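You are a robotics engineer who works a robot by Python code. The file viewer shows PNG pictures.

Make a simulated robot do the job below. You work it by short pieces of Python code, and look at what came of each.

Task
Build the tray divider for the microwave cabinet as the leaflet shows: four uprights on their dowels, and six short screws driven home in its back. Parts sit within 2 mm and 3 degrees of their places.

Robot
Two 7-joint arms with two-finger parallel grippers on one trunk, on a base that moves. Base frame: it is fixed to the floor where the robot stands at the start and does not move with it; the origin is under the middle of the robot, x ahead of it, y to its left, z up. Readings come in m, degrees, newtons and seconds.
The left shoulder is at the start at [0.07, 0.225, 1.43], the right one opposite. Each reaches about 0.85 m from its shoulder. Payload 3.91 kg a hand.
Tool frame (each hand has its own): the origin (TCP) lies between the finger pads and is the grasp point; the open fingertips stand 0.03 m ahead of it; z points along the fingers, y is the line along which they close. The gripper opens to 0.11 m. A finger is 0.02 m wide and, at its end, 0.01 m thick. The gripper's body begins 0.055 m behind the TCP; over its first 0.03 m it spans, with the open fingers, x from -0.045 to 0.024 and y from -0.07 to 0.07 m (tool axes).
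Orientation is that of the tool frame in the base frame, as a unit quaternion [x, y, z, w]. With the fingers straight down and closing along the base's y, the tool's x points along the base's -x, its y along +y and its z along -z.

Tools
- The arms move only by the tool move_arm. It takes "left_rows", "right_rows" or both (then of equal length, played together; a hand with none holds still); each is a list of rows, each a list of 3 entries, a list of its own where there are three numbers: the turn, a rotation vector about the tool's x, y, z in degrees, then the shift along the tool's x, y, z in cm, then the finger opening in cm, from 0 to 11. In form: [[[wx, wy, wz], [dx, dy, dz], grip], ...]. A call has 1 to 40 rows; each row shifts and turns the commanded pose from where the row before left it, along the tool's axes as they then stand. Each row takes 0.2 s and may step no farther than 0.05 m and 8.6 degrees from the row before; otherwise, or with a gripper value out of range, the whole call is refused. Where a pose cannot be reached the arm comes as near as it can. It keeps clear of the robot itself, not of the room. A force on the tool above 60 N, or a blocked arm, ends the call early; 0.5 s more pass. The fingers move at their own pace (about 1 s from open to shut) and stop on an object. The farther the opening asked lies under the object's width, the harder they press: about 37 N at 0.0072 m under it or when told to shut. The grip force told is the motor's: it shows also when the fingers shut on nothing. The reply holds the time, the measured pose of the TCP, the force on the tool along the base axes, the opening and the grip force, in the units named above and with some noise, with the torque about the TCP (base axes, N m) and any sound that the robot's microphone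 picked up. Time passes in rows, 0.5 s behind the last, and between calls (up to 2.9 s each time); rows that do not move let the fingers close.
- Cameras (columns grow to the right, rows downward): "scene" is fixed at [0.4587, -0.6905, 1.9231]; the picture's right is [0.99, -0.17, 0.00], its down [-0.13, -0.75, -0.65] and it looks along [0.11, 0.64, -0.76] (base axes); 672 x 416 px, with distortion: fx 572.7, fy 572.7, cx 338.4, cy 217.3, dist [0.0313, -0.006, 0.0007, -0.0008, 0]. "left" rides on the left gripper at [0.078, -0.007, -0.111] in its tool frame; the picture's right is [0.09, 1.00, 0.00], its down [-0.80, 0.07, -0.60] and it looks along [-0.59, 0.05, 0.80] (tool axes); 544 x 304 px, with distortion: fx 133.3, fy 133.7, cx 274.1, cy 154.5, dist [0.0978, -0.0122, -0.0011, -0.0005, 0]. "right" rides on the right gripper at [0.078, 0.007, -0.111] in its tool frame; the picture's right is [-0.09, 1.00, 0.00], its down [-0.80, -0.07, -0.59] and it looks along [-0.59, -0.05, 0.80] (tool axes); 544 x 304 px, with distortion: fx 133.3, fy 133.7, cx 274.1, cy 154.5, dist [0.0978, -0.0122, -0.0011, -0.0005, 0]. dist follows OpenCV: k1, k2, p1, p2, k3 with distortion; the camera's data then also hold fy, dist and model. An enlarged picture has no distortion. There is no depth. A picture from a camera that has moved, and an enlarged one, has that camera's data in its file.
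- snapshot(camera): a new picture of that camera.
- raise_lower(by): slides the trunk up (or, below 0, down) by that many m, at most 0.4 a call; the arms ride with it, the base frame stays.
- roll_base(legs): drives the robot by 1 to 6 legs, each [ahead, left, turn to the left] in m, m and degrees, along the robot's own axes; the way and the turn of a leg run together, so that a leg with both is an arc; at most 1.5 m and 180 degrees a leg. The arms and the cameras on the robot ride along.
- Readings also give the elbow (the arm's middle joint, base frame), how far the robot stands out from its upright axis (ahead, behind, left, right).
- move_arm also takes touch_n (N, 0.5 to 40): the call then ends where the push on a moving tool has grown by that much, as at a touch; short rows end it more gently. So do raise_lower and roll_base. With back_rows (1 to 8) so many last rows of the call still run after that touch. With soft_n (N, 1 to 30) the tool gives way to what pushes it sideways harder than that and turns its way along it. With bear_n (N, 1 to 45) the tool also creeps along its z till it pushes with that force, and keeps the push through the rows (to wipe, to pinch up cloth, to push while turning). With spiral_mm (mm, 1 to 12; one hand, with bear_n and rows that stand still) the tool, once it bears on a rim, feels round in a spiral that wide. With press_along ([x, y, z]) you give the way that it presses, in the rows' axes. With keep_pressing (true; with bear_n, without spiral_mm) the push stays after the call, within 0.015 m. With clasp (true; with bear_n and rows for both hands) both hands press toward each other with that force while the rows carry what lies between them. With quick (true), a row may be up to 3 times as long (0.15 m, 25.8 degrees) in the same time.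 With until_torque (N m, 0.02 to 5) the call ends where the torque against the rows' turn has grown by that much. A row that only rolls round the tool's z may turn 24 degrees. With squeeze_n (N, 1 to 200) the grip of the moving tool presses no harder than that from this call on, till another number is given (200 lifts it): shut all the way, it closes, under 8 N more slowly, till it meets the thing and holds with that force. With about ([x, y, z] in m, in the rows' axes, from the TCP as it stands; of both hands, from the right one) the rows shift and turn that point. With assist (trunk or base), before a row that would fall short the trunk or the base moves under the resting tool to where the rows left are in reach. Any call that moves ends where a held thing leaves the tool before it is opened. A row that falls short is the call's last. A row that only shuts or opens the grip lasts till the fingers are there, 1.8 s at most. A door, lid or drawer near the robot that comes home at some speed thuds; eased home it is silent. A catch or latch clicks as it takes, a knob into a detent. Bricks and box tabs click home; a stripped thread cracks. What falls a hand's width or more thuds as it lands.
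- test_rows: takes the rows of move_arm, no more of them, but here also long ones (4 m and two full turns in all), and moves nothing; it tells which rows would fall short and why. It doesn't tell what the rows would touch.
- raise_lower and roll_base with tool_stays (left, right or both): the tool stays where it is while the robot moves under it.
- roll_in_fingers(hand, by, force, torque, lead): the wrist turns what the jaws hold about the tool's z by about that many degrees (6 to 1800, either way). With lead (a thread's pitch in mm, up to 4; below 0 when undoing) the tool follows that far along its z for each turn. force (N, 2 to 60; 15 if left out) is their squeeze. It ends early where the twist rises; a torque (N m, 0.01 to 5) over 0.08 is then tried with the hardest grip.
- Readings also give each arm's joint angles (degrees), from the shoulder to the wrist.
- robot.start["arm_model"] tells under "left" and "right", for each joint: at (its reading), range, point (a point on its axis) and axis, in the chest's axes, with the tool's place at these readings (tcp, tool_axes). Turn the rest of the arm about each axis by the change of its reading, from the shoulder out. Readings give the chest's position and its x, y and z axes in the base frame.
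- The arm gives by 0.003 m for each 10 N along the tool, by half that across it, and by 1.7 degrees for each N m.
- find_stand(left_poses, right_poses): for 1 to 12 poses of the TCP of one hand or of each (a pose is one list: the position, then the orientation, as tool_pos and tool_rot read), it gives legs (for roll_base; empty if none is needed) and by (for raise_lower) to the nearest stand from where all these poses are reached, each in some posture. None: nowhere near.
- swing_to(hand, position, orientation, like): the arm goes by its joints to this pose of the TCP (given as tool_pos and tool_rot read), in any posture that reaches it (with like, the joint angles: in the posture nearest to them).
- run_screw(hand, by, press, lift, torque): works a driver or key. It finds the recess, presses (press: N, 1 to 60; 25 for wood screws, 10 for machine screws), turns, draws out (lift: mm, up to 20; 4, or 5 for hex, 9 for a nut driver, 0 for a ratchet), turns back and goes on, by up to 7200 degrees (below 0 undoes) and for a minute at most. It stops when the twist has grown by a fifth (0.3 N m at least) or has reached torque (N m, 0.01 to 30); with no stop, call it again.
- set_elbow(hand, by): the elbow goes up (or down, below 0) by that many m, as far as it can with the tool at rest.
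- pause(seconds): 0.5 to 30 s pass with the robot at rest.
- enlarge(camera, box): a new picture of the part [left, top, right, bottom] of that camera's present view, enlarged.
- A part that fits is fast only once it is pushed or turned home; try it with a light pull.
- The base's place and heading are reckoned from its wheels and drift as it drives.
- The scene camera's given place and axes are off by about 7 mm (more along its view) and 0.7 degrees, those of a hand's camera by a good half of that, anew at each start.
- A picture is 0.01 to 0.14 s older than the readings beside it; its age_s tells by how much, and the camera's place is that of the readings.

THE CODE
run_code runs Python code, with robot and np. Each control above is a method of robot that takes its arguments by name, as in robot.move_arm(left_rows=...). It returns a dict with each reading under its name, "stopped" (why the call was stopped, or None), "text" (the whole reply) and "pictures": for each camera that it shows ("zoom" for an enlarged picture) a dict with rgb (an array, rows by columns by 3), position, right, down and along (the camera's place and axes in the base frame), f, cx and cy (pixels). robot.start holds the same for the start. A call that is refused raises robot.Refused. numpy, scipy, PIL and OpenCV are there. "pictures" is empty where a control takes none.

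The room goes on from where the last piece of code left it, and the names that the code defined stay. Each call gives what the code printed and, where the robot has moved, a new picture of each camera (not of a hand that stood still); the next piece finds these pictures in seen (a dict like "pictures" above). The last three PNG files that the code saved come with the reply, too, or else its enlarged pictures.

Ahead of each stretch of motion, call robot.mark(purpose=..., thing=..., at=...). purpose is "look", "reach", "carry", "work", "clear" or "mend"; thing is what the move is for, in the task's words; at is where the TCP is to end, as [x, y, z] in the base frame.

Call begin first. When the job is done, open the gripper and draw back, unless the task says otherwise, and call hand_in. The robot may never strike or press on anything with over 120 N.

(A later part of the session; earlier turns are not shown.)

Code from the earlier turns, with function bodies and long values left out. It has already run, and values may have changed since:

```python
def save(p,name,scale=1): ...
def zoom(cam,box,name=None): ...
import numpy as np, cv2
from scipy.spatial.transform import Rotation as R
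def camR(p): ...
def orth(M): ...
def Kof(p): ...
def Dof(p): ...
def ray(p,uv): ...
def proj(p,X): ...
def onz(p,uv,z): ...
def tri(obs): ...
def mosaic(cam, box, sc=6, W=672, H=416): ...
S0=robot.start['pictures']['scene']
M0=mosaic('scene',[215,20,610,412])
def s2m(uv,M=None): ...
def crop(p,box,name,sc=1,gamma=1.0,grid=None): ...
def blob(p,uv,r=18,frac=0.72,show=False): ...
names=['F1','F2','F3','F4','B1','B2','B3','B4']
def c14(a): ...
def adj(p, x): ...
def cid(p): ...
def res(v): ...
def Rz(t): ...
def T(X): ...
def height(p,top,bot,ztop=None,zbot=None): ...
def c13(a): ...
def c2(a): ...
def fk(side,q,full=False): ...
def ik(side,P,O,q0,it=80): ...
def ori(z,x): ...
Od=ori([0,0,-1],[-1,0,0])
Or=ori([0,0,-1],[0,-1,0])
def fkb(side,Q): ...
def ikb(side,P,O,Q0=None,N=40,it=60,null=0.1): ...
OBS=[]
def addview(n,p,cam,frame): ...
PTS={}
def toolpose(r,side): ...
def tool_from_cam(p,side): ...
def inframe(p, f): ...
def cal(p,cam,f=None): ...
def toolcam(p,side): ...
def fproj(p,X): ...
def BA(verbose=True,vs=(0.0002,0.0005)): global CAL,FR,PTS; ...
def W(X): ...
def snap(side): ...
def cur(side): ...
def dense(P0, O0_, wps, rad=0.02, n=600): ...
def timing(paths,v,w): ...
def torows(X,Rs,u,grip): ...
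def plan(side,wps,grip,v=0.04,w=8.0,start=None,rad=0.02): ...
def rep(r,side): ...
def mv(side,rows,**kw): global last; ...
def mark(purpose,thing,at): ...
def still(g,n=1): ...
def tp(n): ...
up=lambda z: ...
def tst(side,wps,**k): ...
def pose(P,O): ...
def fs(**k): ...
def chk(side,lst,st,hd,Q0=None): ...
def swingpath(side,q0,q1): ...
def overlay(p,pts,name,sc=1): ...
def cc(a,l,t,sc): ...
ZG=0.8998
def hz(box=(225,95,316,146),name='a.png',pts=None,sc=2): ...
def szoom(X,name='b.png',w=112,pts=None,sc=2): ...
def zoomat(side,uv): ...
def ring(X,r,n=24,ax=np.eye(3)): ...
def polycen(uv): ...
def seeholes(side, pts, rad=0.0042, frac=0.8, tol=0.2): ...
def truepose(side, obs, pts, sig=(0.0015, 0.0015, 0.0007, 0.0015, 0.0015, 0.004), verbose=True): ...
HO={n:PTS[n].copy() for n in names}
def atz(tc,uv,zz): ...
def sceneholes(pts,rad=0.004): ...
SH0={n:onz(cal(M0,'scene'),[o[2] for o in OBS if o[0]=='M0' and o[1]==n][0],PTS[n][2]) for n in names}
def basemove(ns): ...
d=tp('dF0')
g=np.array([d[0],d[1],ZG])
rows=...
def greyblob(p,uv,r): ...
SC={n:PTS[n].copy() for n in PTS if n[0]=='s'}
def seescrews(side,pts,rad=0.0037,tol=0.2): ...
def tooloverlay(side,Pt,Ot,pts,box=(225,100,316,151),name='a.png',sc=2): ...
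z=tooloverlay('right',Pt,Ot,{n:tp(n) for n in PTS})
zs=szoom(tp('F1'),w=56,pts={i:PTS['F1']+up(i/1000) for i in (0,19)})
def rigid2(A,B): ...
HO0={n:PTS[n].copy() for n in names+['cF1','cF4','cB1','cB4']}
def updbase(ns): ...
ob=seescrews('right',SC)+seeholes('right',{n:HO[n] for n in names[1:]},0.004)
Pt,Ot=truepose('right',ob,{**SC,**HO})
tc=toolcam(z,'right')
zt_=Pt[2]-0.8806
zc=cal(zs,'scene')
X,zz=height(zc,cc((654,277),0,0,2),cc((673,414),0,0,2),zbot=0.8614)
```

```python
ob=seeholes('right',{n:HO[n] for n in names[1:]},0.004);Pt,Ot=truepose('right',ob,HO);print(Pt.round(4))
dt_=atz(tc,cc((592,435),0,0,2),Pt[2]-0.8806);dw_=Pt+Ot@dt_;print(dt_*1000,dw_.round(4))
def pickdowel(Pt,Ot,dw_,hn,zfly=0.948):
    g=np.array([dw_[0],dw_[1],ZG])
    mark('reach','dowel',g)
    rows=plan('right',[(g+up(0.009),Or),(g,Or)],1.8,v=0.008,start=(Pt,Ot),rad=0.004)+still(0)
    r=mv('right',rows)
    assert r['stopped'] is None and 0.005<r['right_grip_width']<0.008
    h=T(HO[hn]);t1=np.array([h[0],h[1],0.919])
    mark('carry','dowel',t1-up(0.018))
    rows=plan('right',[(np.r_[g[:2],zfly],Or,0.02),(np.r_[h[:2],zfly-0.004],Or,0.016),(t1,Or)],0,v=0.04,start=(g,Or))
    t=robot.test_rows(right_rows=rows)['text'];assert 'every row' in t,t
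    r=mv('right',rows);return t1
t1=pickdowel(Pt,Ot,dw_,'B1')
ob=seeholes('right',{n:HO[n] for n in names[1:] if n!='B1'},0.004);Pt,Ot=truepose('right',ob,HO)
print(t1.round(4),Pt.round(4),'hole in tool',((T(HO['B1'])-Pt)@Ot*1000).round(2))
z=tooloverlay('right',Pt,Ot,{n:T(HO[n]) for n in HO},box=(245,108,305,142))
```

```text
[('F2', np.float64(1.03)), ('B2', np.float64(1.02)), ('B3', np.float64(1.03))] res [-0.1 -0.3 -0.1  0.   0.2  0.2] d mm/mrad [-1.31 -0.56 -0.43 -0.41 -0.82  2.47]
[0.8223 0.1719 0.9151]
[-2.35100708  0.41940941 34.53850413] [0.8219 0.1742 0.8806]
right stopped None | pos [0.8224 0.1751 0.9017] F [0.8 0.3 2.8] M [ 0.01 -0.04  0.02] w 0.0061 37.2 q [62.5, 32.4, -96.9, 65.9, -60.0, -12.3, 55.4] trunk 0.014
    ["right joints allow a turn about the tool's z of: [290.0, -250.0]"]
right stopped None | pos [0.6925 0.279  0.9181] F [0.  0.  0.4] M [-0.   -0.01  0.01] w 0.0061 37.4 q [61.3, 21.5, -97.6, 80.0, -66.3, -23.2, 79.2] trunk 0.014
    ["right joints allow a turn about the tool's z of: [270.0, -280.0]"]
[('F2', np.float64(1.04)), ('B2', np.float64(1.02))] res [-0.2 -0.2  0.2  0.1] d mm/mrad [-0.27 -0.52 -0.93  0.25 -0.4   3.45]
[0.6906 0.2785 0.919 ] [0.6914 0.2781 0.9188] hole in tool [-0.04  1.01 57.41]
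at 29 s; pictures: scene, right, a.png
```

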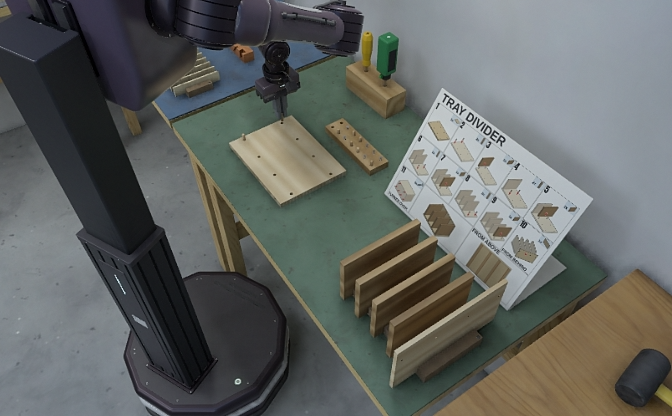

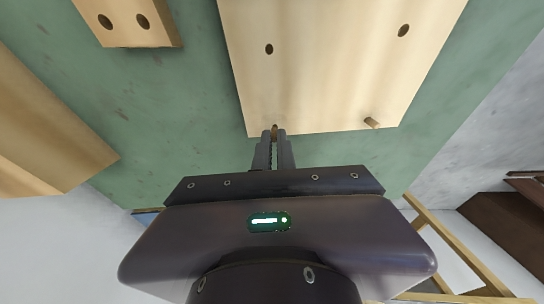

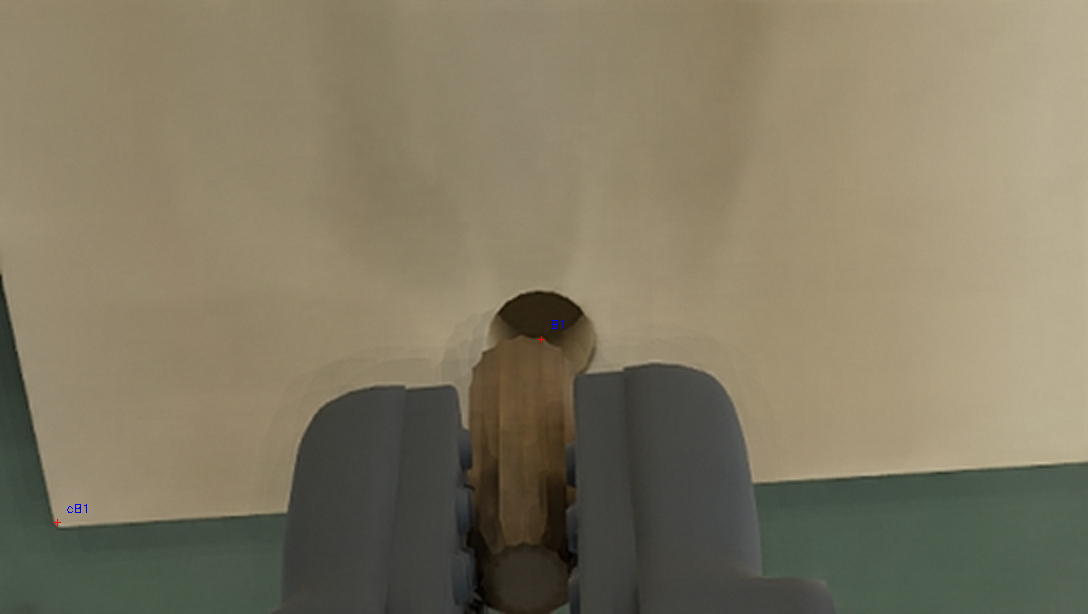

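```python
def insert(z,Pt,Ot,hn,dow,hole,force=25):
    tc=toolcam(z,'right');zh=((T(HO[hn])-Pt)@Ot)[2]
    a=atz(tc,cc(dow,0,0,2),0.0486)-[0.004,0,0];b=atz(tc,cc(hole,0,0,2),zh)-[0.00405,0,0]
    print('dowel',(a*1000).round(2),'hole',(b*1000).round(2),'model',((T(HO[hn])-Pt)@Ot*1000).round(2))
    e=(b-a)*100;gap=(zh-0.0504)*100
    assert np.hypot(e[0],e[1])<0.4
    mark('work','dowel',T(HO[hn])+up(0.04))
    rows=[[[0,0,0],[float(e[0]*.6),float(e[1]*.6),gap*0.3],0],[[0,0,0],[float(e[0]*.4),float(e[1]*.4),gap*0.4],0]]+[[[0,0,0],[0,0,0.2],0]]*14
    r=mv('right',rows,touch_n=force)
    return r
tc=toolcam(z,'right')
for D in (9,10,11): print(D,(atz(tc,cc((540,338),0,0,2),0.0574+D/1000)*1000).round(2))
r=insert(z,Pt,Ot,'B1',(521.5,337),(541.5,291))
ob=seeholes('right',{n:HO[n] for n in names[1:] if n!='B1'},0.004);Pt,Ot=truepose('right',ob,HO)
print(Pt.round(4),'hole in tool',((T(HO['B1'])-Pt)@Ot*1000).round(2))
z=tooloverlay('right',Pt,Ot,{n:T(HO[n]) for n in HO},box=(245,114,305,148))
```

```text
9 [-4.1   0.63 66.4 ]
10 [-4.56  0.6  67.4 ]
11 [-5.02  0.57 68.4 ]
dowel [ 0.3  -0.08 48.6 ] hole [-0.2   1.39 57.41] model [-0.04  1.01 57.41]
right stopped None | pos [0.6913 0.2798 0.895 ] F [ 1.1 -2.5 21.3] M [-0.24  0.15  0.02] w 0.0062 37.3 q [59.2, 19.3, -98.6, 75.0, -63.3, -23.1, 76.0] trunk 0.014
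    ["right joints allow a turn about the tool's z of: [250.0, -280.0]"]
[('F2', np.float64(1.03)), ('B2', np.float64(1.02))] res [-0.  0.  0. -0.] d mm/mrad [ 0.28 -0.93 -0.2   0.04 -0.12 -0.7 ]
[0.6905 0.2797 0.8949] hole in tool [ 1.25 -0.01 33.48]
at 32 s; pictures: scene, right, a.png
```

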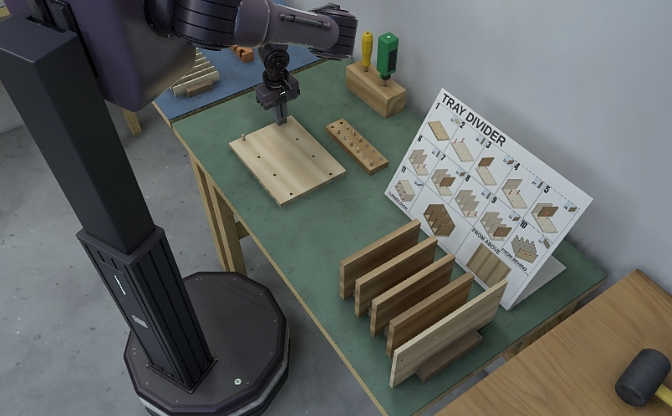

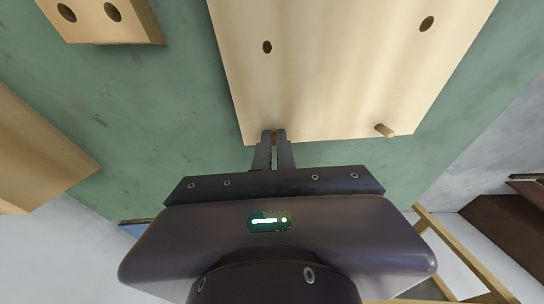

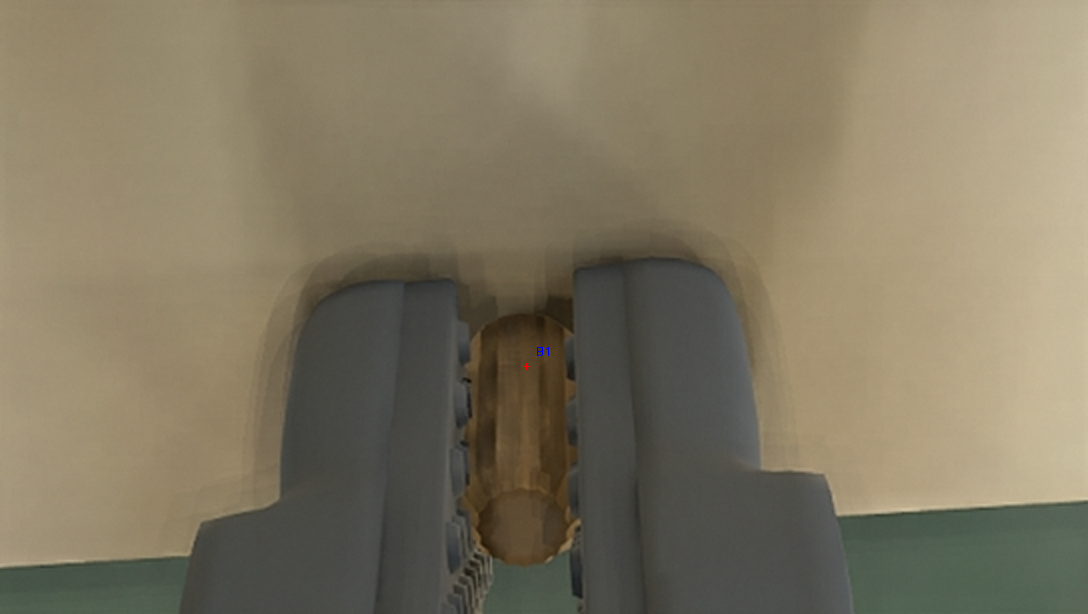

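```python
MS=cal(M0,'scene');ZB=0.8614;ZT=ZB-0.015
crop(M0,[1100,1130,1400,1330],'a.png',4,0.8)
UC={'U2':[(190,405),(224,444),(797,54),(831,90)],'U3':[(319,559),(355,602),(933,189),(970,227)],'U4':[(457,723),(493,768),(1077,333),(1115,373)],'BK':[(492,952),(514,983),(1353,390),(1379,416)],'U1':[(66,259),(99,295)]}
for n,t,b in [('U1',(99,295),(100,561)),('U2',(224,444),(215,706)),('U3',(355,602),(334,855)),('U4',(493,768),(459,1013)),('back',(514,983),(474,1247)),('backfar',(1379,416),(1262,711))]:
    X,zz=height(MS,c13(t),c13(b),zbot=ZT);print(n,T(X).round(4),round(zz-ZT,4))
for n,l in UC.items():
    X=np.array([T(onz(MS,c13(a),ZT+(0.145 if n=='BK' else 0.13))) for a in l]);print(n,X[:,:2].round(4).tolist())
```

```text
U1 [ 0.4981 -0.2841  0.8464] 0.1304
U2 [ 0.4965 -0.34    0.8464] 0.1312
U3 [ 0.4951 -0.3948  0.8464] 0.1301
U4 [ 0.4934 -0.4499  0.8464] 0.1301
back [ 0.4564 -0.5017  0.8464] 0.1461
backfar [ 0.7274 -0.5091  0.8464] 0.146
U2 [[0.4967, -0.3247], [0.4967, -0.3391], [0.6966, -0.3305], [0.6958, -0.345]]
U3 [[0.4954, -0.3798], [0.495, -0.3946], [0.6954, -0.3852], [0.6948, -0.3999]]
U4 [[0.4942, -0.4354], [0.4935, -0.4499], [0.694, -0.4406], [0.6932, -0.4552]]
BK [[0.4573, -0.4922], [0.4565, -0.5011], [0.7284, -0.4995], [0.728, -0.5087]]
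U1 [[0.4977, -0.2695], [0.498, -0.2838]]
at 32 s; pictures: a.png
```

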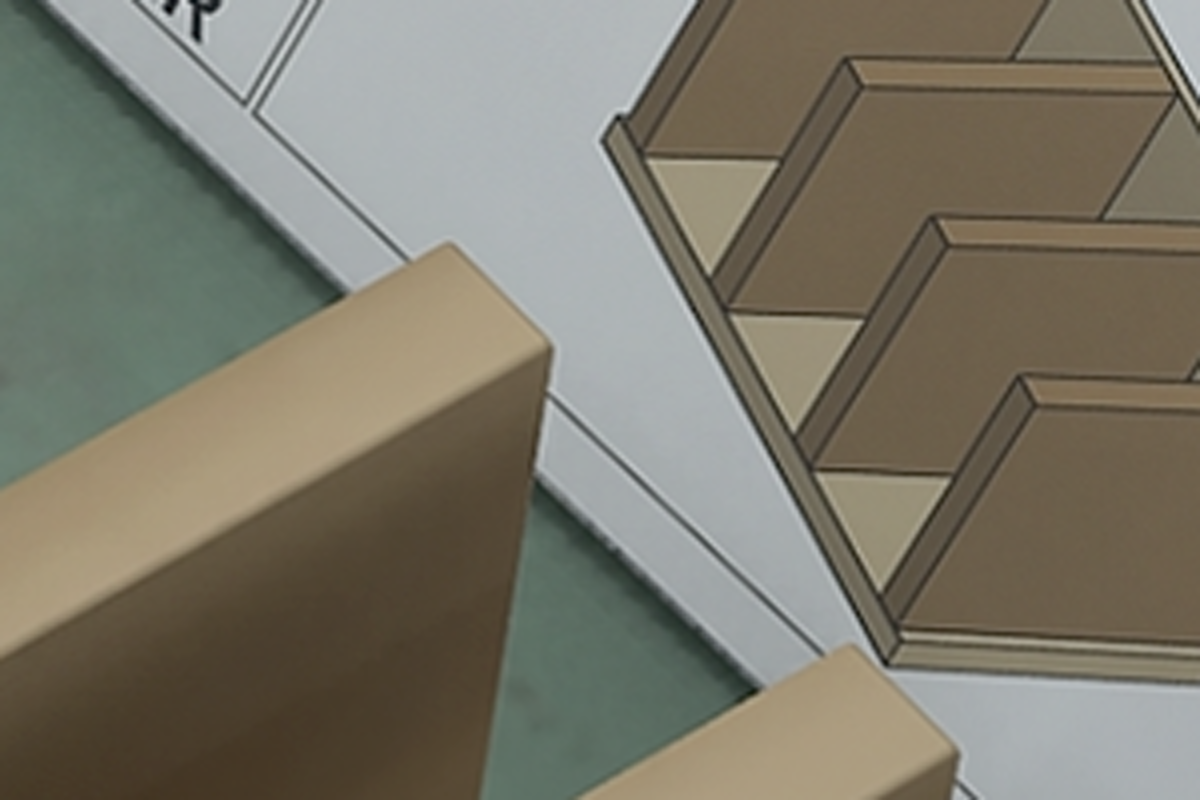

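```python
UX={n:np.array([T(onz(MS,c13(a),ZT+(0.145 if n=='BK' else 0.13))) for a in l]) for n,l in UC.items()}
UX['U1']=np.r_[UX['U1'],[T(onz(MS,cc(a,1100,1130,4),ZT+0.13)) for a in [(451,241),(553,346)]]]
UP={}
for n,X in UX.items():
    dd=X[2:].mean(0)-X[:2].mean(0);UP[n]=(X.mean(0),np.arctan2(dd[1],dd[0]));print(n,X.mean(0).round(4),np.degrees(UP[n][1]).round(2),np.linalg.norm(dd).round(4))
def baseframe():
    X=np.array([T(HO[n]) for n in names]);dd=(X[4:]-X[:4]).mean(0);d2=(X[0]+X[4]-X[3]-X[7])
    yaw=(np.arctan2(dd[1],dd[0])*0.12+(np.arctan2(d2[1],d2[0])-np.pi/2)*0.24)/0.36
    return X.mean(0),yaw
print(baseframe())
c,yw=UP['U1'];Ou=Rz(yw)@Od;pre=c+up(0.047)
Pfree=Pt.copy()
rowsA=[[[0,0,0],[0,0,-0.5],0],[[0,0,0],[0,0,-0.3],1.8]]+still(1.8)+plan('right',[(Pt+up(0.05),Ot,0.02),(np.array([0.61,-0.17,1.035]),None,0.05),(pre,Ou)],lambda u,P:1.8 if u<0.4 else 3.2,v=0.048,start=(Pt,Ot))
print(len(rowsA),robot.test_rows(right_rows=rowsA)['text'])
u1=(T(HO['F1'])+T(HO['B1']))/2;Ob=Rz(baseframe()[1])@Od
rows=plan('right',[(Pt+up(0.05),Ot),(np.array([0.61,-0.17,1.035]),None,0.05),(pre,Ou),(c-up(.048),Ou),(c+up(.0),Ou),(u1+up(0.125),Ob),(u1+up(0.082),Ob)],3,v=0.0499,w=8.5,start=(Pt,Ot))
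print(len(rows),robot.test_rows(right_rows=rows)['text'])
```

```text
U2 [ 0.5965 -0.3348  0.9764] -1.66 0.1996
U3 [ 0.5952 -0.3899  0.9764] -1.54 0.2
U4 [ 0.5937 -0.4453  0.9764] -1.5 0.1999
BK [ 0.5926 -0.5004  0.9914] -1.57 0.2714
U1 [ 0.5979 -0.2793  0.9764] -1.51 0.2002
(array([0.6290839 , 0.15775219, 0.86140248]), np.float64(-0.012919214716942205))
18 every row is in reach
29 right hand would fall short: row 25, 26, 27 (row 25: joint 5, 7 at its end (1 is at the shoulder); short by 0.024 m and 0.0 degrees; another posture of the arm reaches the last pose; with assist the robot looks for a place from which the rows are in reach)
at 32 s; pictures: scene
```

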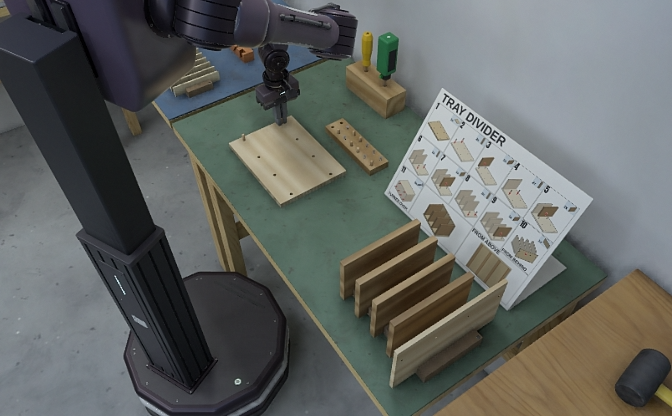

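```python
Of=ori([0,0,-1],[1,0,0])
Ou=Rz(yw)@Of;Ob=Rz(baseframe()[1])@Of
rowsA=[[[0,0,0],[0,0,-0.5],0],[[0,0,0],[0,0,-0.3],1.8]]+still(1.8)+plan('right',[(Pt+up(0.05),Ot,0.02),(np.array([0.61,-0.17,1.035]),None,0.05),(pre,Ou)],lambda u,P:1.8 if u<0.4 else 3.2,v=0.048,start=(Pt,Ot))
print(len(rowsA),robot.test_rows(right_rows=rowsA)['text'])
rows=plan('right',[(Pt+up(0.05),Ot),(np.array([0.61,-0.17,1.035]),None,0.05),(pre,Ou),(c-up(.048),Ou),(c+up(.0),Ou),(u1+up(0.125),Ob),(u1+up(0.082),Ob)],3,v=0.0499,w=8.5,start=(Pt,Ot))
print(len(rows),robot.test_rows(right_rows=rows)['text'])
```

```text
18 every row is in reach
29 every row is in reach
at 32 s; pictures: scene
```

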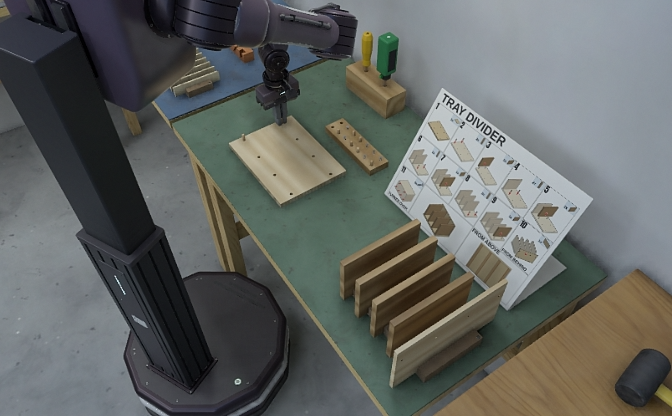

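```python
mark('reach','upright',c-up(0.048))
r=mv('right',rowsA);P,O=cur('right');print(P.round(4),pre.round(4))
upts={f'{n}{i}':W(x) for n in UX for i,x in enumerate(UX[n])}
MU=mosaic('right',[170,0,380,175],W=544,H=304);overlay(cal(MU,'right'),upts,'a.png')
updbase(['F2','F3','F4','B2','B3','B4'])
zs=szoom(u1,w=100,pts={f'{n}{i}':HO[n]+up(i/1000) for i in (0,21) for n in ('F1','B1')})
```

```text
right stopped None | pos [ 0.599  -0.2814  1.0216] F [ 0.7 -0.1 -0.8] M [-0.04 -0.03 -0.02] w 0.0323 0.0 q [57.6, 123.5, -109.9, 113.9, -40.0, -0.6, -77.8] trunk 0.014
    ["right joints allow a turn about the tool's z of: [270.0, -100.0]"]
[ 0.5979 -0.2809  1.0233] [ 0.5979 -0.2793  1.0234]
base yaw 0.08 res {'F2': np.float64(0.07), 'F3': np.float64(0.03), 'F4': np.float64(0.15), 'B2': np.float64(0.16), 'B3': np.float64(0.16), 'B4': np.float64(0.13)} shift F1,B4 [-0.56 -0.43 -0.  ] [-0.21 -0.26 -0.  ]
at 37 s; pictures: scene, right, a.png, b.png
```

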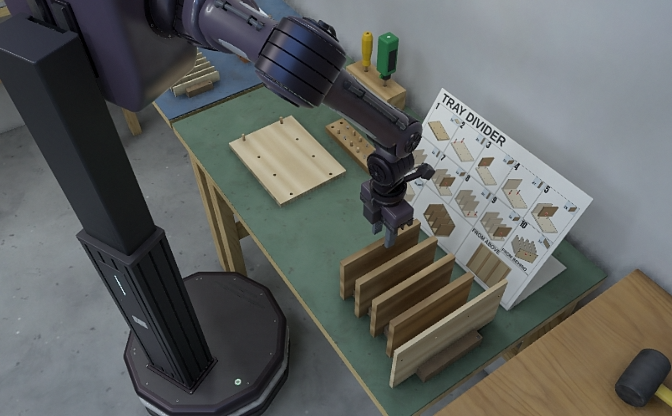

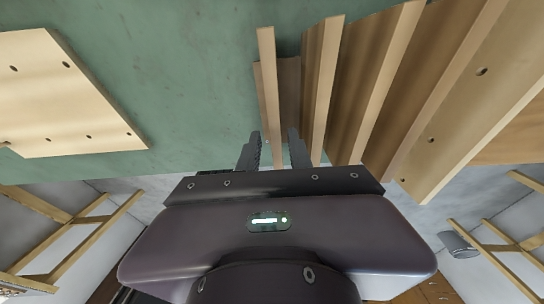

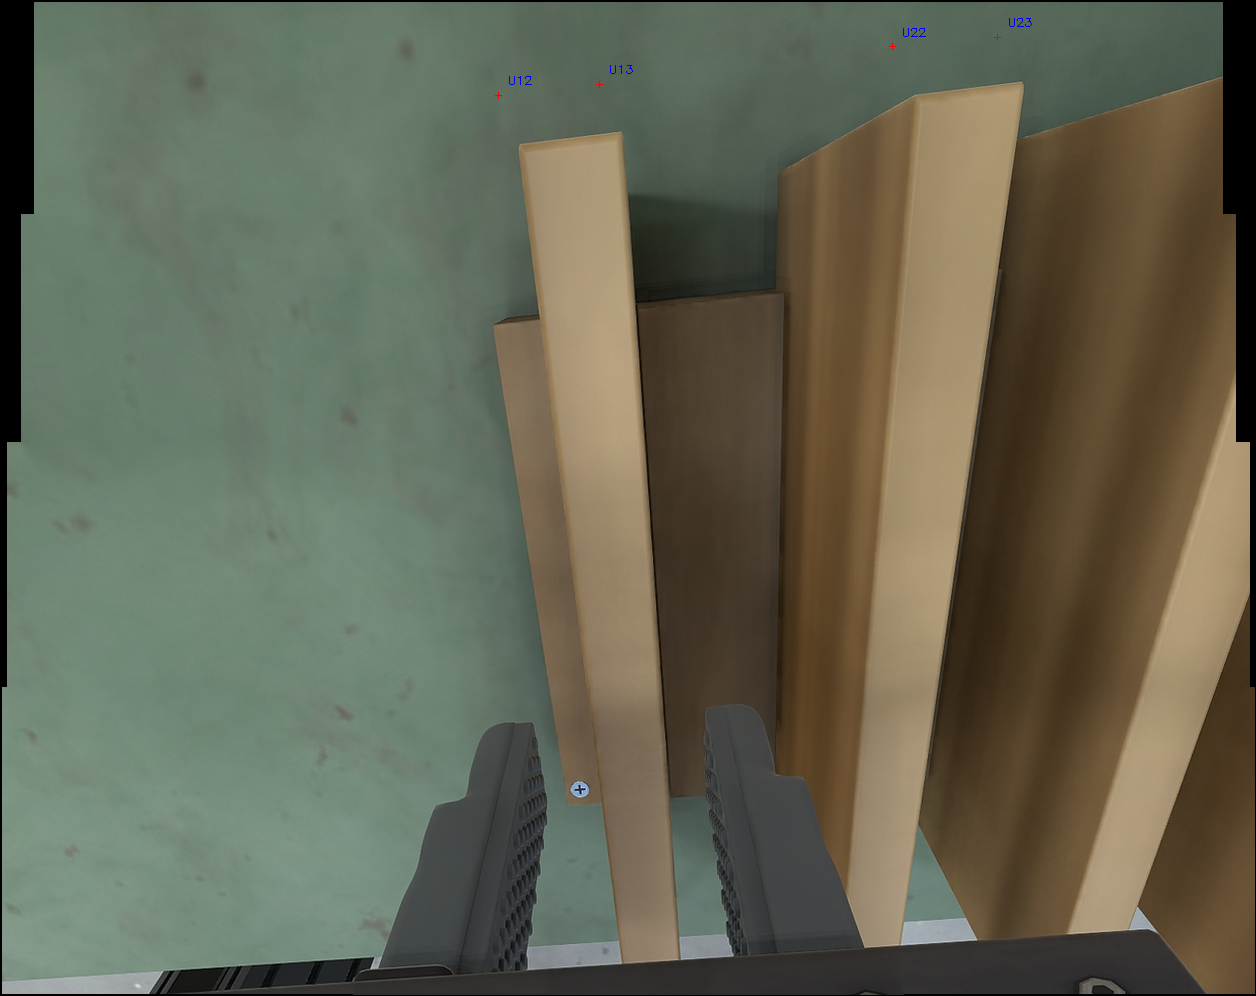

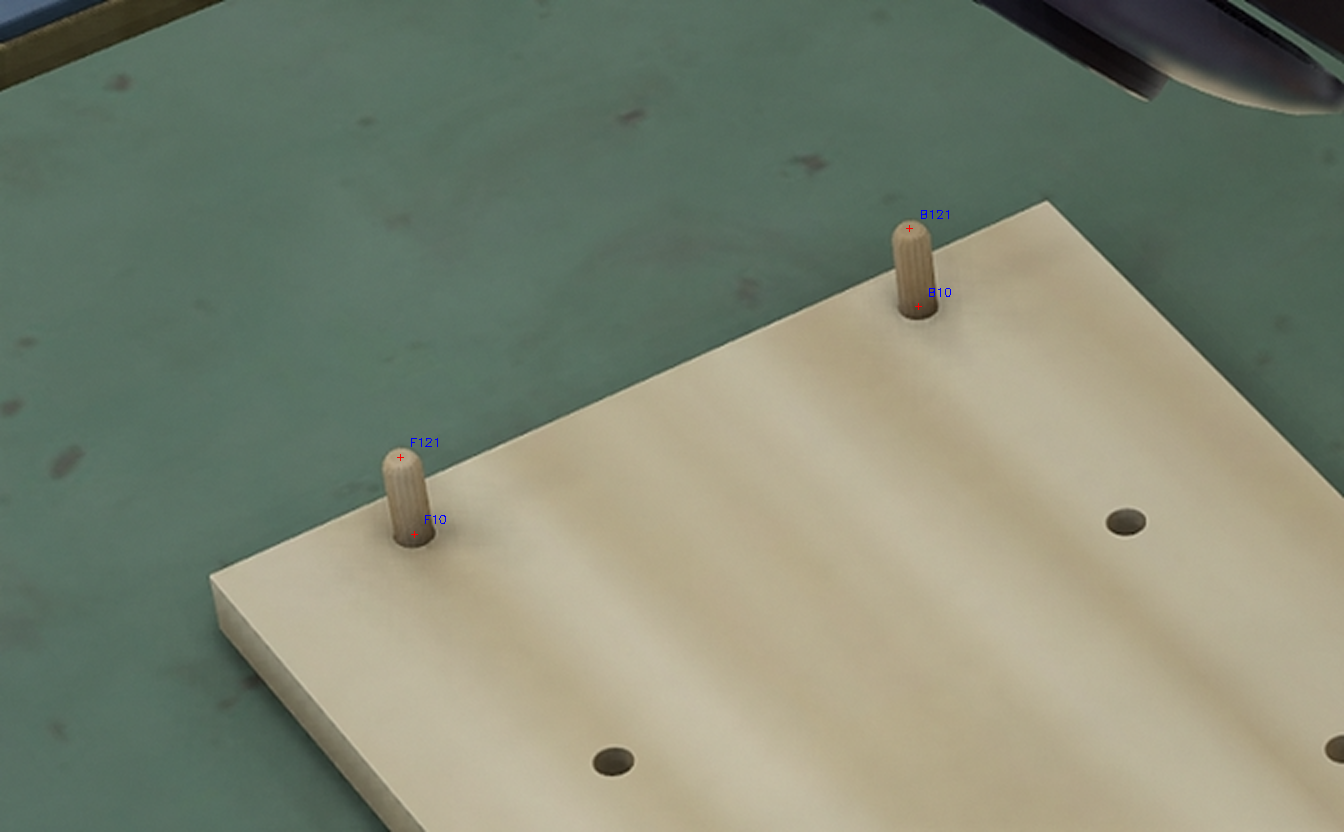

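```python
addview('MU',MU,'right',2)
for n,a,b in [('U1fl',cc((451,241),1100,1130,4),(519,144)),('U1fr',cc((553,346),1100,1130,4),(623,131)),('U2fl',c13((797,53)),(916,95)),('U2fr',c13((832,90)),(1024,82))]:
    OBS.append(('M0',n,np.array(a),1.5));OBS.append(('MU',n,np.array(b,float),2.0))
MU2=mosaic('right',[0,20,170,165],W=544,H=304);addview('MU2',MU2,'right',2)
pc=cal(MU2,'right');overlay(pc,HO,'a.png')
for n in ['B3','B4','F2','F3','F4']:
    uv=proj(pc,HO[n])
    try:
        b,rr=blob(MU2,uv,30,0.8);print(n,uv.round(1),b.round(1),round(rr,1));OBS.append(('MU2',n,b,1.5))
    except Exception as e: print(n,uv,'no')
zoom('right',[430,45,521,96],'b.png');zoom('right',[385,125,476,190],'c.png')
so=BA(vs=(0.0006,0.0012))
for n in ['U1fl','U1fr','U2fl','U2fr','F1','B4']: print(n,tp(n).round(4))
```

```text
B3 [115.4 308.7] [114.1 317.1] 15.1
B4 [373.9 272.7] [372.4 282.4] 15.5
F2 [273.5 698.7] [271.1 705. ] 10.0
F3 [472.  678.3] [469.7 685.2] 10.2
F4 [677.5 657. ] [675.3 664.7] 10.4
M0 rms 0.35 worst cF4 1.0 
ML0 rms 0.26 worst cB4 0.7 [-0.24 -0.1  -0.09  0.09 -0.44  0.02]
MR0 rms 0.31 worst cB1 0.8 [ 0.28  0.09  0.01 -0.31 -0.43 -0.19]
MR1 rms 0.36 worst dN3 1.1 [-0.17  0.2  -0.45  0.06 -0.48 -0.04]
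ML1 rms 0.35 worst kNL 0.9 [ 0.16  0.04  0.14 -0.18  0.22 -0.23]
MR2 rms 0.21 worst B3 0.4 [ 0.08 -0.17  0.46  0.02  0.41  0.37]
MR3 rms 0.24 worst kNL 0.6 [ 0.13  0.29 -0.05 -0.3   0.31 -0.26]
MR3b rms 0.41 worst cF1 0.8 [ 0.15 -0.13 -0.22  0.19  0.18 -0.1 ]
MU rms 0.14 worst U1fr 0.2 [ 0.04 -0.05 -0.06  0.05  0.03  0.01]
MU2 rms 0.34 worst F4 0.9 [ 0.06 -0.35  0.14  0.43  0.31  0.44]
tool [0.009, -0.055, 0.03] [-2.9  3.1]
tool [-0.009, -0.055, 0.03] [-0.3 -1.7]
tool [0.009, 0.055, 0.03] [-0.9  2.1]
tool [-0.009, 0.055, 0.03] [-1. -2.]
{'scene': array([-15.4,   1.6, -10. , -14.6,   4.6,  16.6]), 'left': array([-2. , -1.5,  1.1, -2.2, -6. , -5.6]), 'right': array([ 0.2,  1.2, -4.2,  0.9, -1.9,  3.5])} {0: array([ -2.6,   7.3, -12.6]), 1: array([-2.7,  1.1, -6.1]), 2: array([0., 0., 0.])}
U1fl [ 0.6922 -0.2778  0.9832]
U1fr [ 0.6917 -0.2926  0.9833]
U2fl [ 0.6905 -0.3331  0.9833]
U2fr [ 0.69   -0.3477  0.9829]
F1 [0.5702 0.2806 0.8617]
B4 [0.6865 0.036  0.8617]
at 37 s; pictures: a.png, b.png, c.png
```

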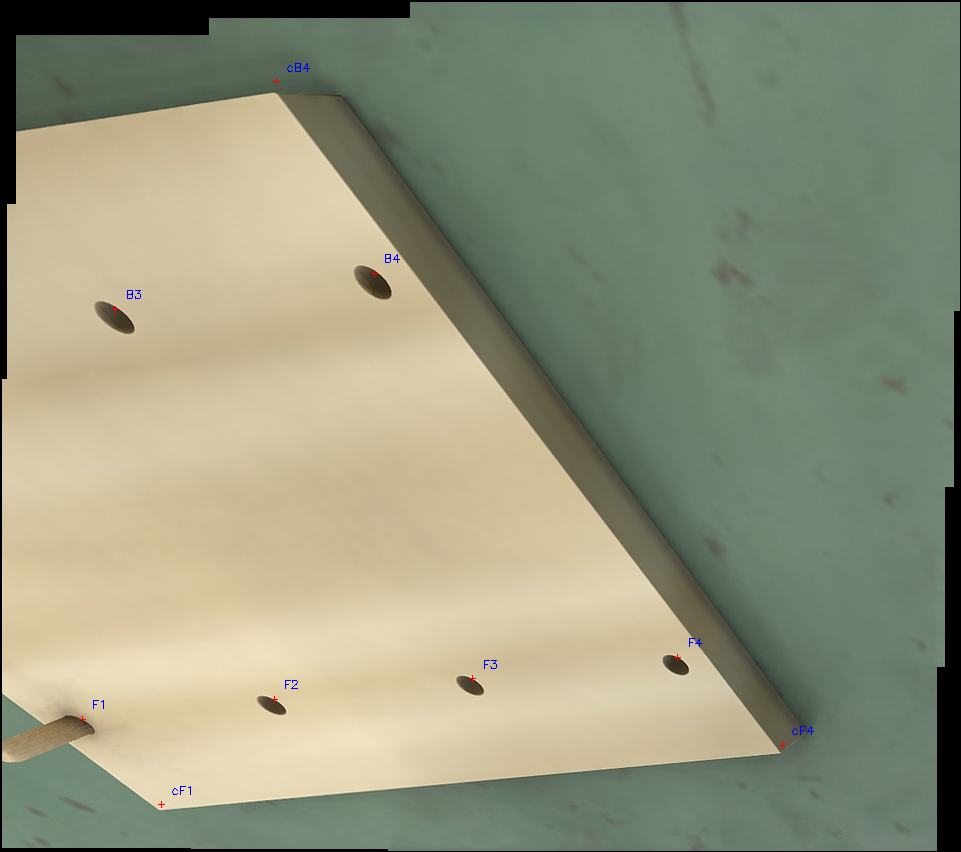

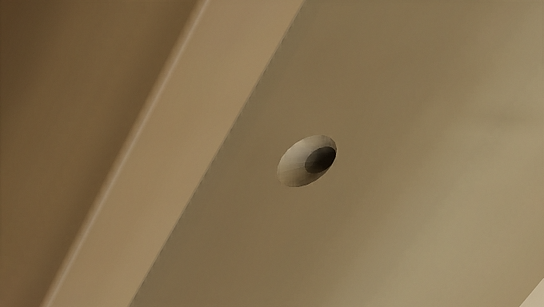

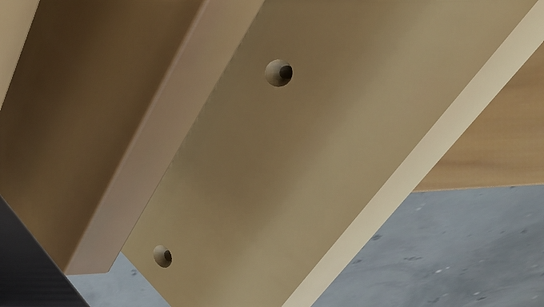

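```python
def rebase():
    global MS,ZB,ZT,SH0,HO0,SC
    MS=cal(M0,'scene');ZB=np.mean([PTS[n][2] for n in names]);ZT=ZB-0.015
    SH0={n:onz(MS,[o[2] for o in OBS if o[0]=='M0' and o[1]==n][0],PTS[n][2]) for n in names}
    HO0={n:PTS[n].copy() for n in names+['cF1','cF4','cB1','cB4']};SC={n:PTS[n].copy() for n in PTS if n[0]=='s'}
rebase();updbase(['F2','F3','F4','B2','B3','B4'])
ZU=0.9832
print('U2 bottom',height(cal(MU,'right'),(916,95),(779,174),ztop=ZU))
for n,t,b in [('U1',(99,295),(100,561)),('U2',(224,444),(215,706)),('U4',(493,768),(459,1013))]:
    X,zz=height(MS,c13(t),c13(b),ztop=ZU);print(n,T(X).round(4),round(zz,4),round(ZU-zz,4))
X,zz=height(MS,c13((736,1158)),c13((723,1206)),zbot=ZT);print('rail',T(X).round(4),zz)
UC['U1']=UC['U1'][:2]+[tuple((cc(a,1100,1130,4)-[700,1250]+.5)*1.3-.5) for a in [(451,241),(553,346)]]
for n,l in UC.items():
    X=np.array([T(onz(MS,c13(a),ZU+(0.015 if n=='BK' else 0))) for a in l]);UX[n]=X
    dd=X[2:].mean(0)-X[:2].mean(0);UP[n]=(X.mean(0),np.arctan2(dd[1],dd[0]));print(n,X.mean(0).round(4),np.degrees(UP[n][1]).round(2),np.linalg.norm(dd).round(4))
tc=toolcam(MU,'right');zz=P[2]-ZU
for uv in [(519,144),(623,131),(621,960),(680,958)]: print((atz(tc,uv,zz)*1000).round(2))
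print('centre in tool',((UP['U1'][0]-P)@O*1000).round(2),np.degrees(R.from_matrix(O@Of.T).as_rotvec()).round(2))
```

```text
base yaw 0.07 res {'F2': np.float64(0.22), 'F3': np.float64(0.14), 'F4': np.float64(0.1), 'B2': np.float64(0.02), 'B3': np.float64(0.02), 'B4': np.float64(0.18)} shift F1,B4 [-0.31 -0.09  0.  ] [-0.03  0.05  0.  ]
U2 bottom (array([ 0.76647736, -0.00717597,  0.9832    ]), np.float64(0.8552807921584438))
U1 [ 0.4934 -0.2864  0.9832] 0.8538 0.1294
U2 [ 0.4919 -0.3413  0.9832] 0.8528 0.1304
U4 [ 0.4884 -0.4513  0.9832] 0.8541 0.1291
rail [ 0.5116 -0.5292  0.8467] 0.8754352976297217
U2 [ 0.591  -0.3373  0.9832] -1.84 0.1982
U3 [ 0.5895 -0.392   0.9832] -1.72 0.1986
U4 [ 0.5879 -0.447   0.9832] -1.67 0.1984
BK [ 0.5865 -0.5017  0.9982] -1.75 0.2694
U1 [ 0.5926 -0.2822  0.9832] -1.69 0.1988
[94.26 -5.92 40.11]
[94.29  8.9  40.11]
[-62.76  -5.97  40.11]
[-63.46   9.01  40.11]
centre in tool [-5.07  1.73 40.12] [ 0.29  0.2  -1.82]
at 37 s; pictures: 344_zoom.png, 345_zoom.png, 346_zoom.png
```

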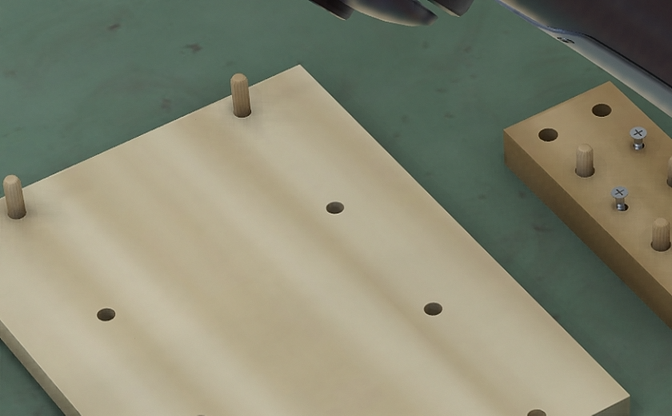

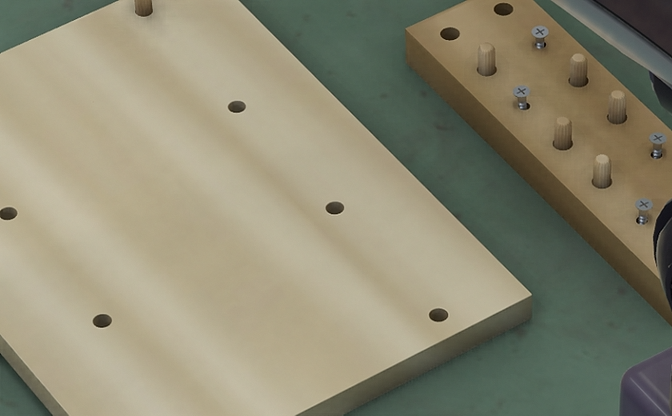

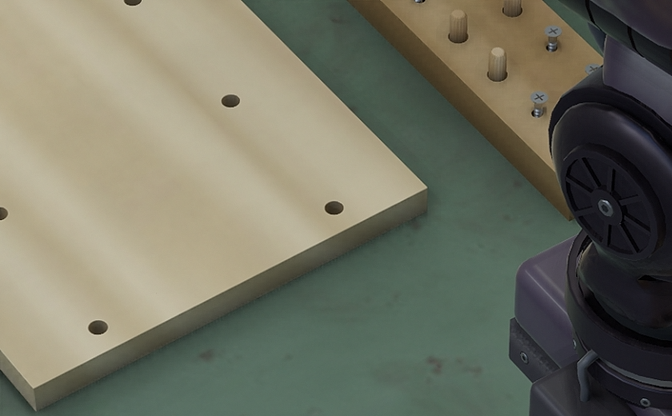

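```python
def pickupright(P,O,ct,yw,depth=0.046):
    c=P+O@np.array([ct[0],ct[1],P[2]-ZU]);g=np.r_[c[:2],ZU-depth];Ou=Rz(yw)@Of
    mark('reach','upright',g)
    rows=plan('right',[(np.r_[c[:2],ZU+0.025],Ou),(g,Ou)],3.2,v=0.02,start=(P,O),rad=0.008)+still(0)
    r=mv('right',rows);assert r['stopped'] is None and 0.011<r['right_grip_width']<0.017
    return g,Ou
g,Ou=pickupright(P,O,(-0.0054,0.0015),np.radians(-1.8));print(g,cur('right')[0].round(4))
zs=szoom(g,w=168)
```

```text
right stopped None | pos [ 0.5934 -0.2814  0.9368] F [ 0.7 -1.1  2.7] M [-0.04 -0.01 -0.05] w 0.0149 37.4 q [59.6, 109.4, -125.8, 104.0, -24.8, -3.2, -75.7] trunk 0.014
    ["right joints allow a turn about the tool's z of: [280.0, -100.0]"]
[ 0.59229647 -0.28197476  0.9372    ] [ 0.5914 -0.2809  0.9366]
at 39 s; pictures: scene, right, b.png
```

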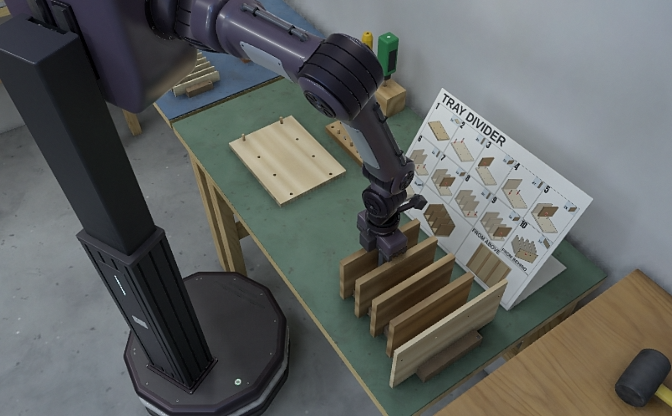

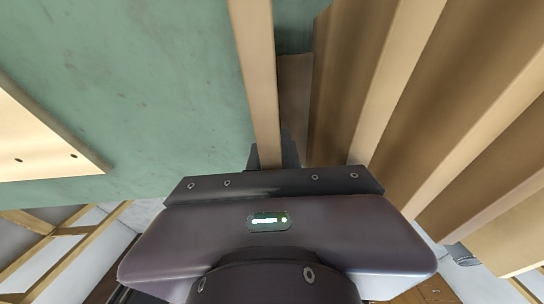

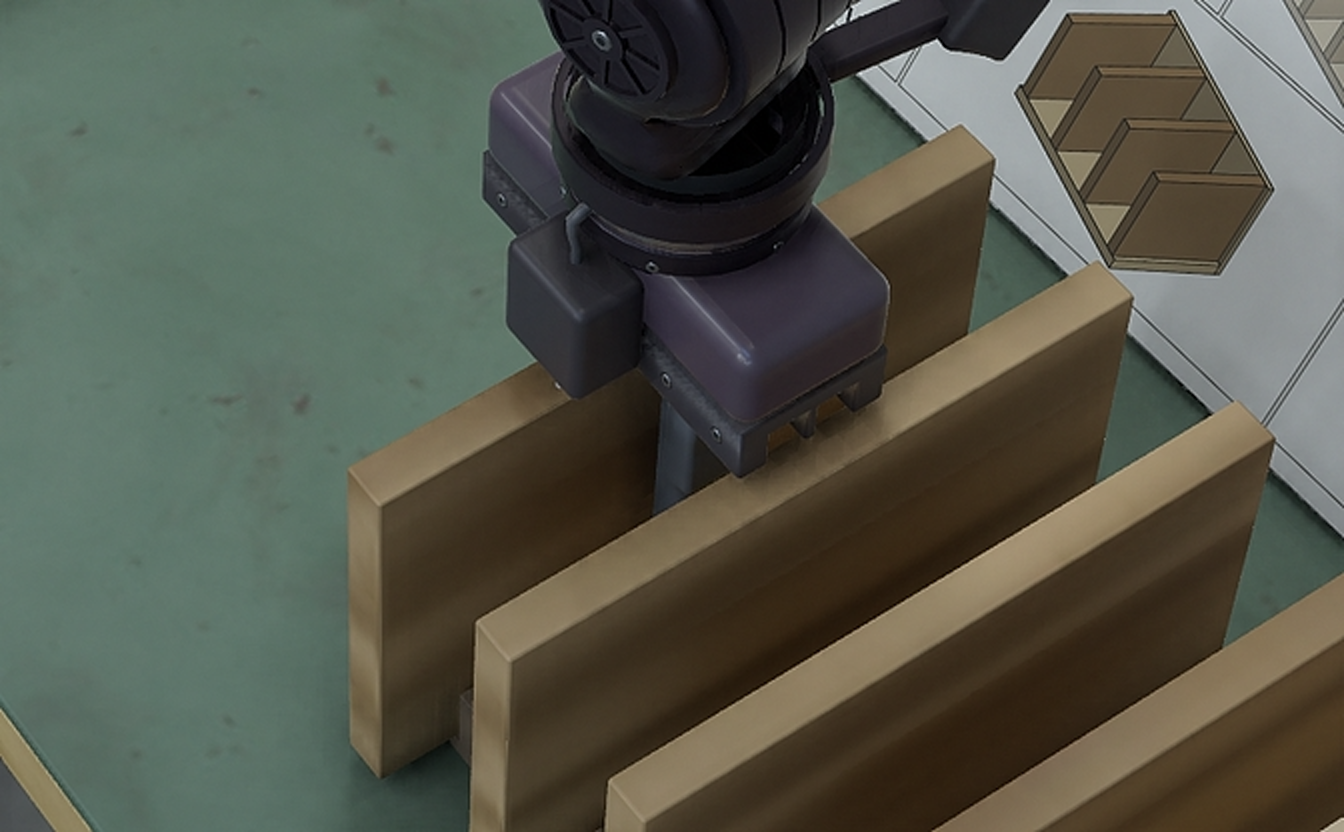

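```python
def carryupright(g,Ou,k,depth=0.046):
    u=(T(HO[f'F{k}'])+T(HO[f'B{k}']))/2;Ob=Rz(baseframe()[1])@Of;H=0.13-depth
    hov=np.r_[u[:2],ZB+0.021+0.006+H];zf=0.906+H
    mark('carry','upright',np.r_[u[:2],ZB+H])
    rows=plan('right',[(np.r_[g[:2],zf+0.004],Ou,0.022),(np.r_[u[:2],zf],Ob,0.01),(hov,Ob)],0,v=0.042,start=(g,Ou))+still(0,2)
    t=robot.test_rows(right_rows=rows)['text'];assert 'every row' in t,t
    r=mv('right',rows);return hov,Ob
hov,Ob=carryupright(g,Ou,1)
ob=seeholes('right',{n:HO[n] for n in ['F2','F3','F4','B2','B3','B4']},0.004);Pt,Ot=truepose('right',ob,HO)
print(hov.round(4),Pt.round(4),np.degrees(R.from_matrix(Ot@Ob.T).as_rotvec()).round(2))
def upcorners(P,O,depth=0.046,x0=0,y0=0):
    return {f'{a}{b}{c}':P+O@np.array([x+x0,y+y0,zz]) for a,x in (('n',-.1),('f',.1)) for b,y in (('l',-.0075),('r',.0075)) for c,zz in (('t',-depth),('b',0.13-depth))}
uc=upcorners(Pt,Ot)
u,v=proj(cal(S0,'scene'),W(Pt-up(0.03)));MZ=mosaic('scene',[u-62,v-58,u+62,v+58])
overlay(cal(MZ,'scene'),{**{n:W(x) for n,x in uc.items() if 'lb' not in n or n[0]=='n'},'F':HO['F1']+up(.021),'B':HO['B1']+up(.021)},'a.png',2)
```

```text
right stopped None | pos [0.628  0.2821 0.9716] F [-0.   0.7 -2.2] M [-0.04 -0.    0.03] w 0.0149 37.8 q [70.7, 20.1, -105.1, 97.0, -70.3, -20.9, 10.0] trunk 0.014
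    ["right joints allow a turn about the tool's z of: [170.0, -200.0]"]
[('F2', np.float64(1.02)), ('F3', np.float64(1.02)), ('F4', np.float64(1.02)), ('B2', np.float64(1.02)), ('B3', np.float64(1.02)), ('B4', np.float64(1.03))] res [ 0.3  0.2  0.2  0.2  0.  -0.1 -0.  -0.3 -0.2  0.  -0.2  0. ] d mm/mrad [ 0.29  0.45 -0.64  1.17  0.76  2.93]
[0.6299 0.2797 0.9727] [0.6284 0.2833 0.9712] [-0.03 -0.12  0.36]
at 44 s; pictures: scene, right, a.png
```

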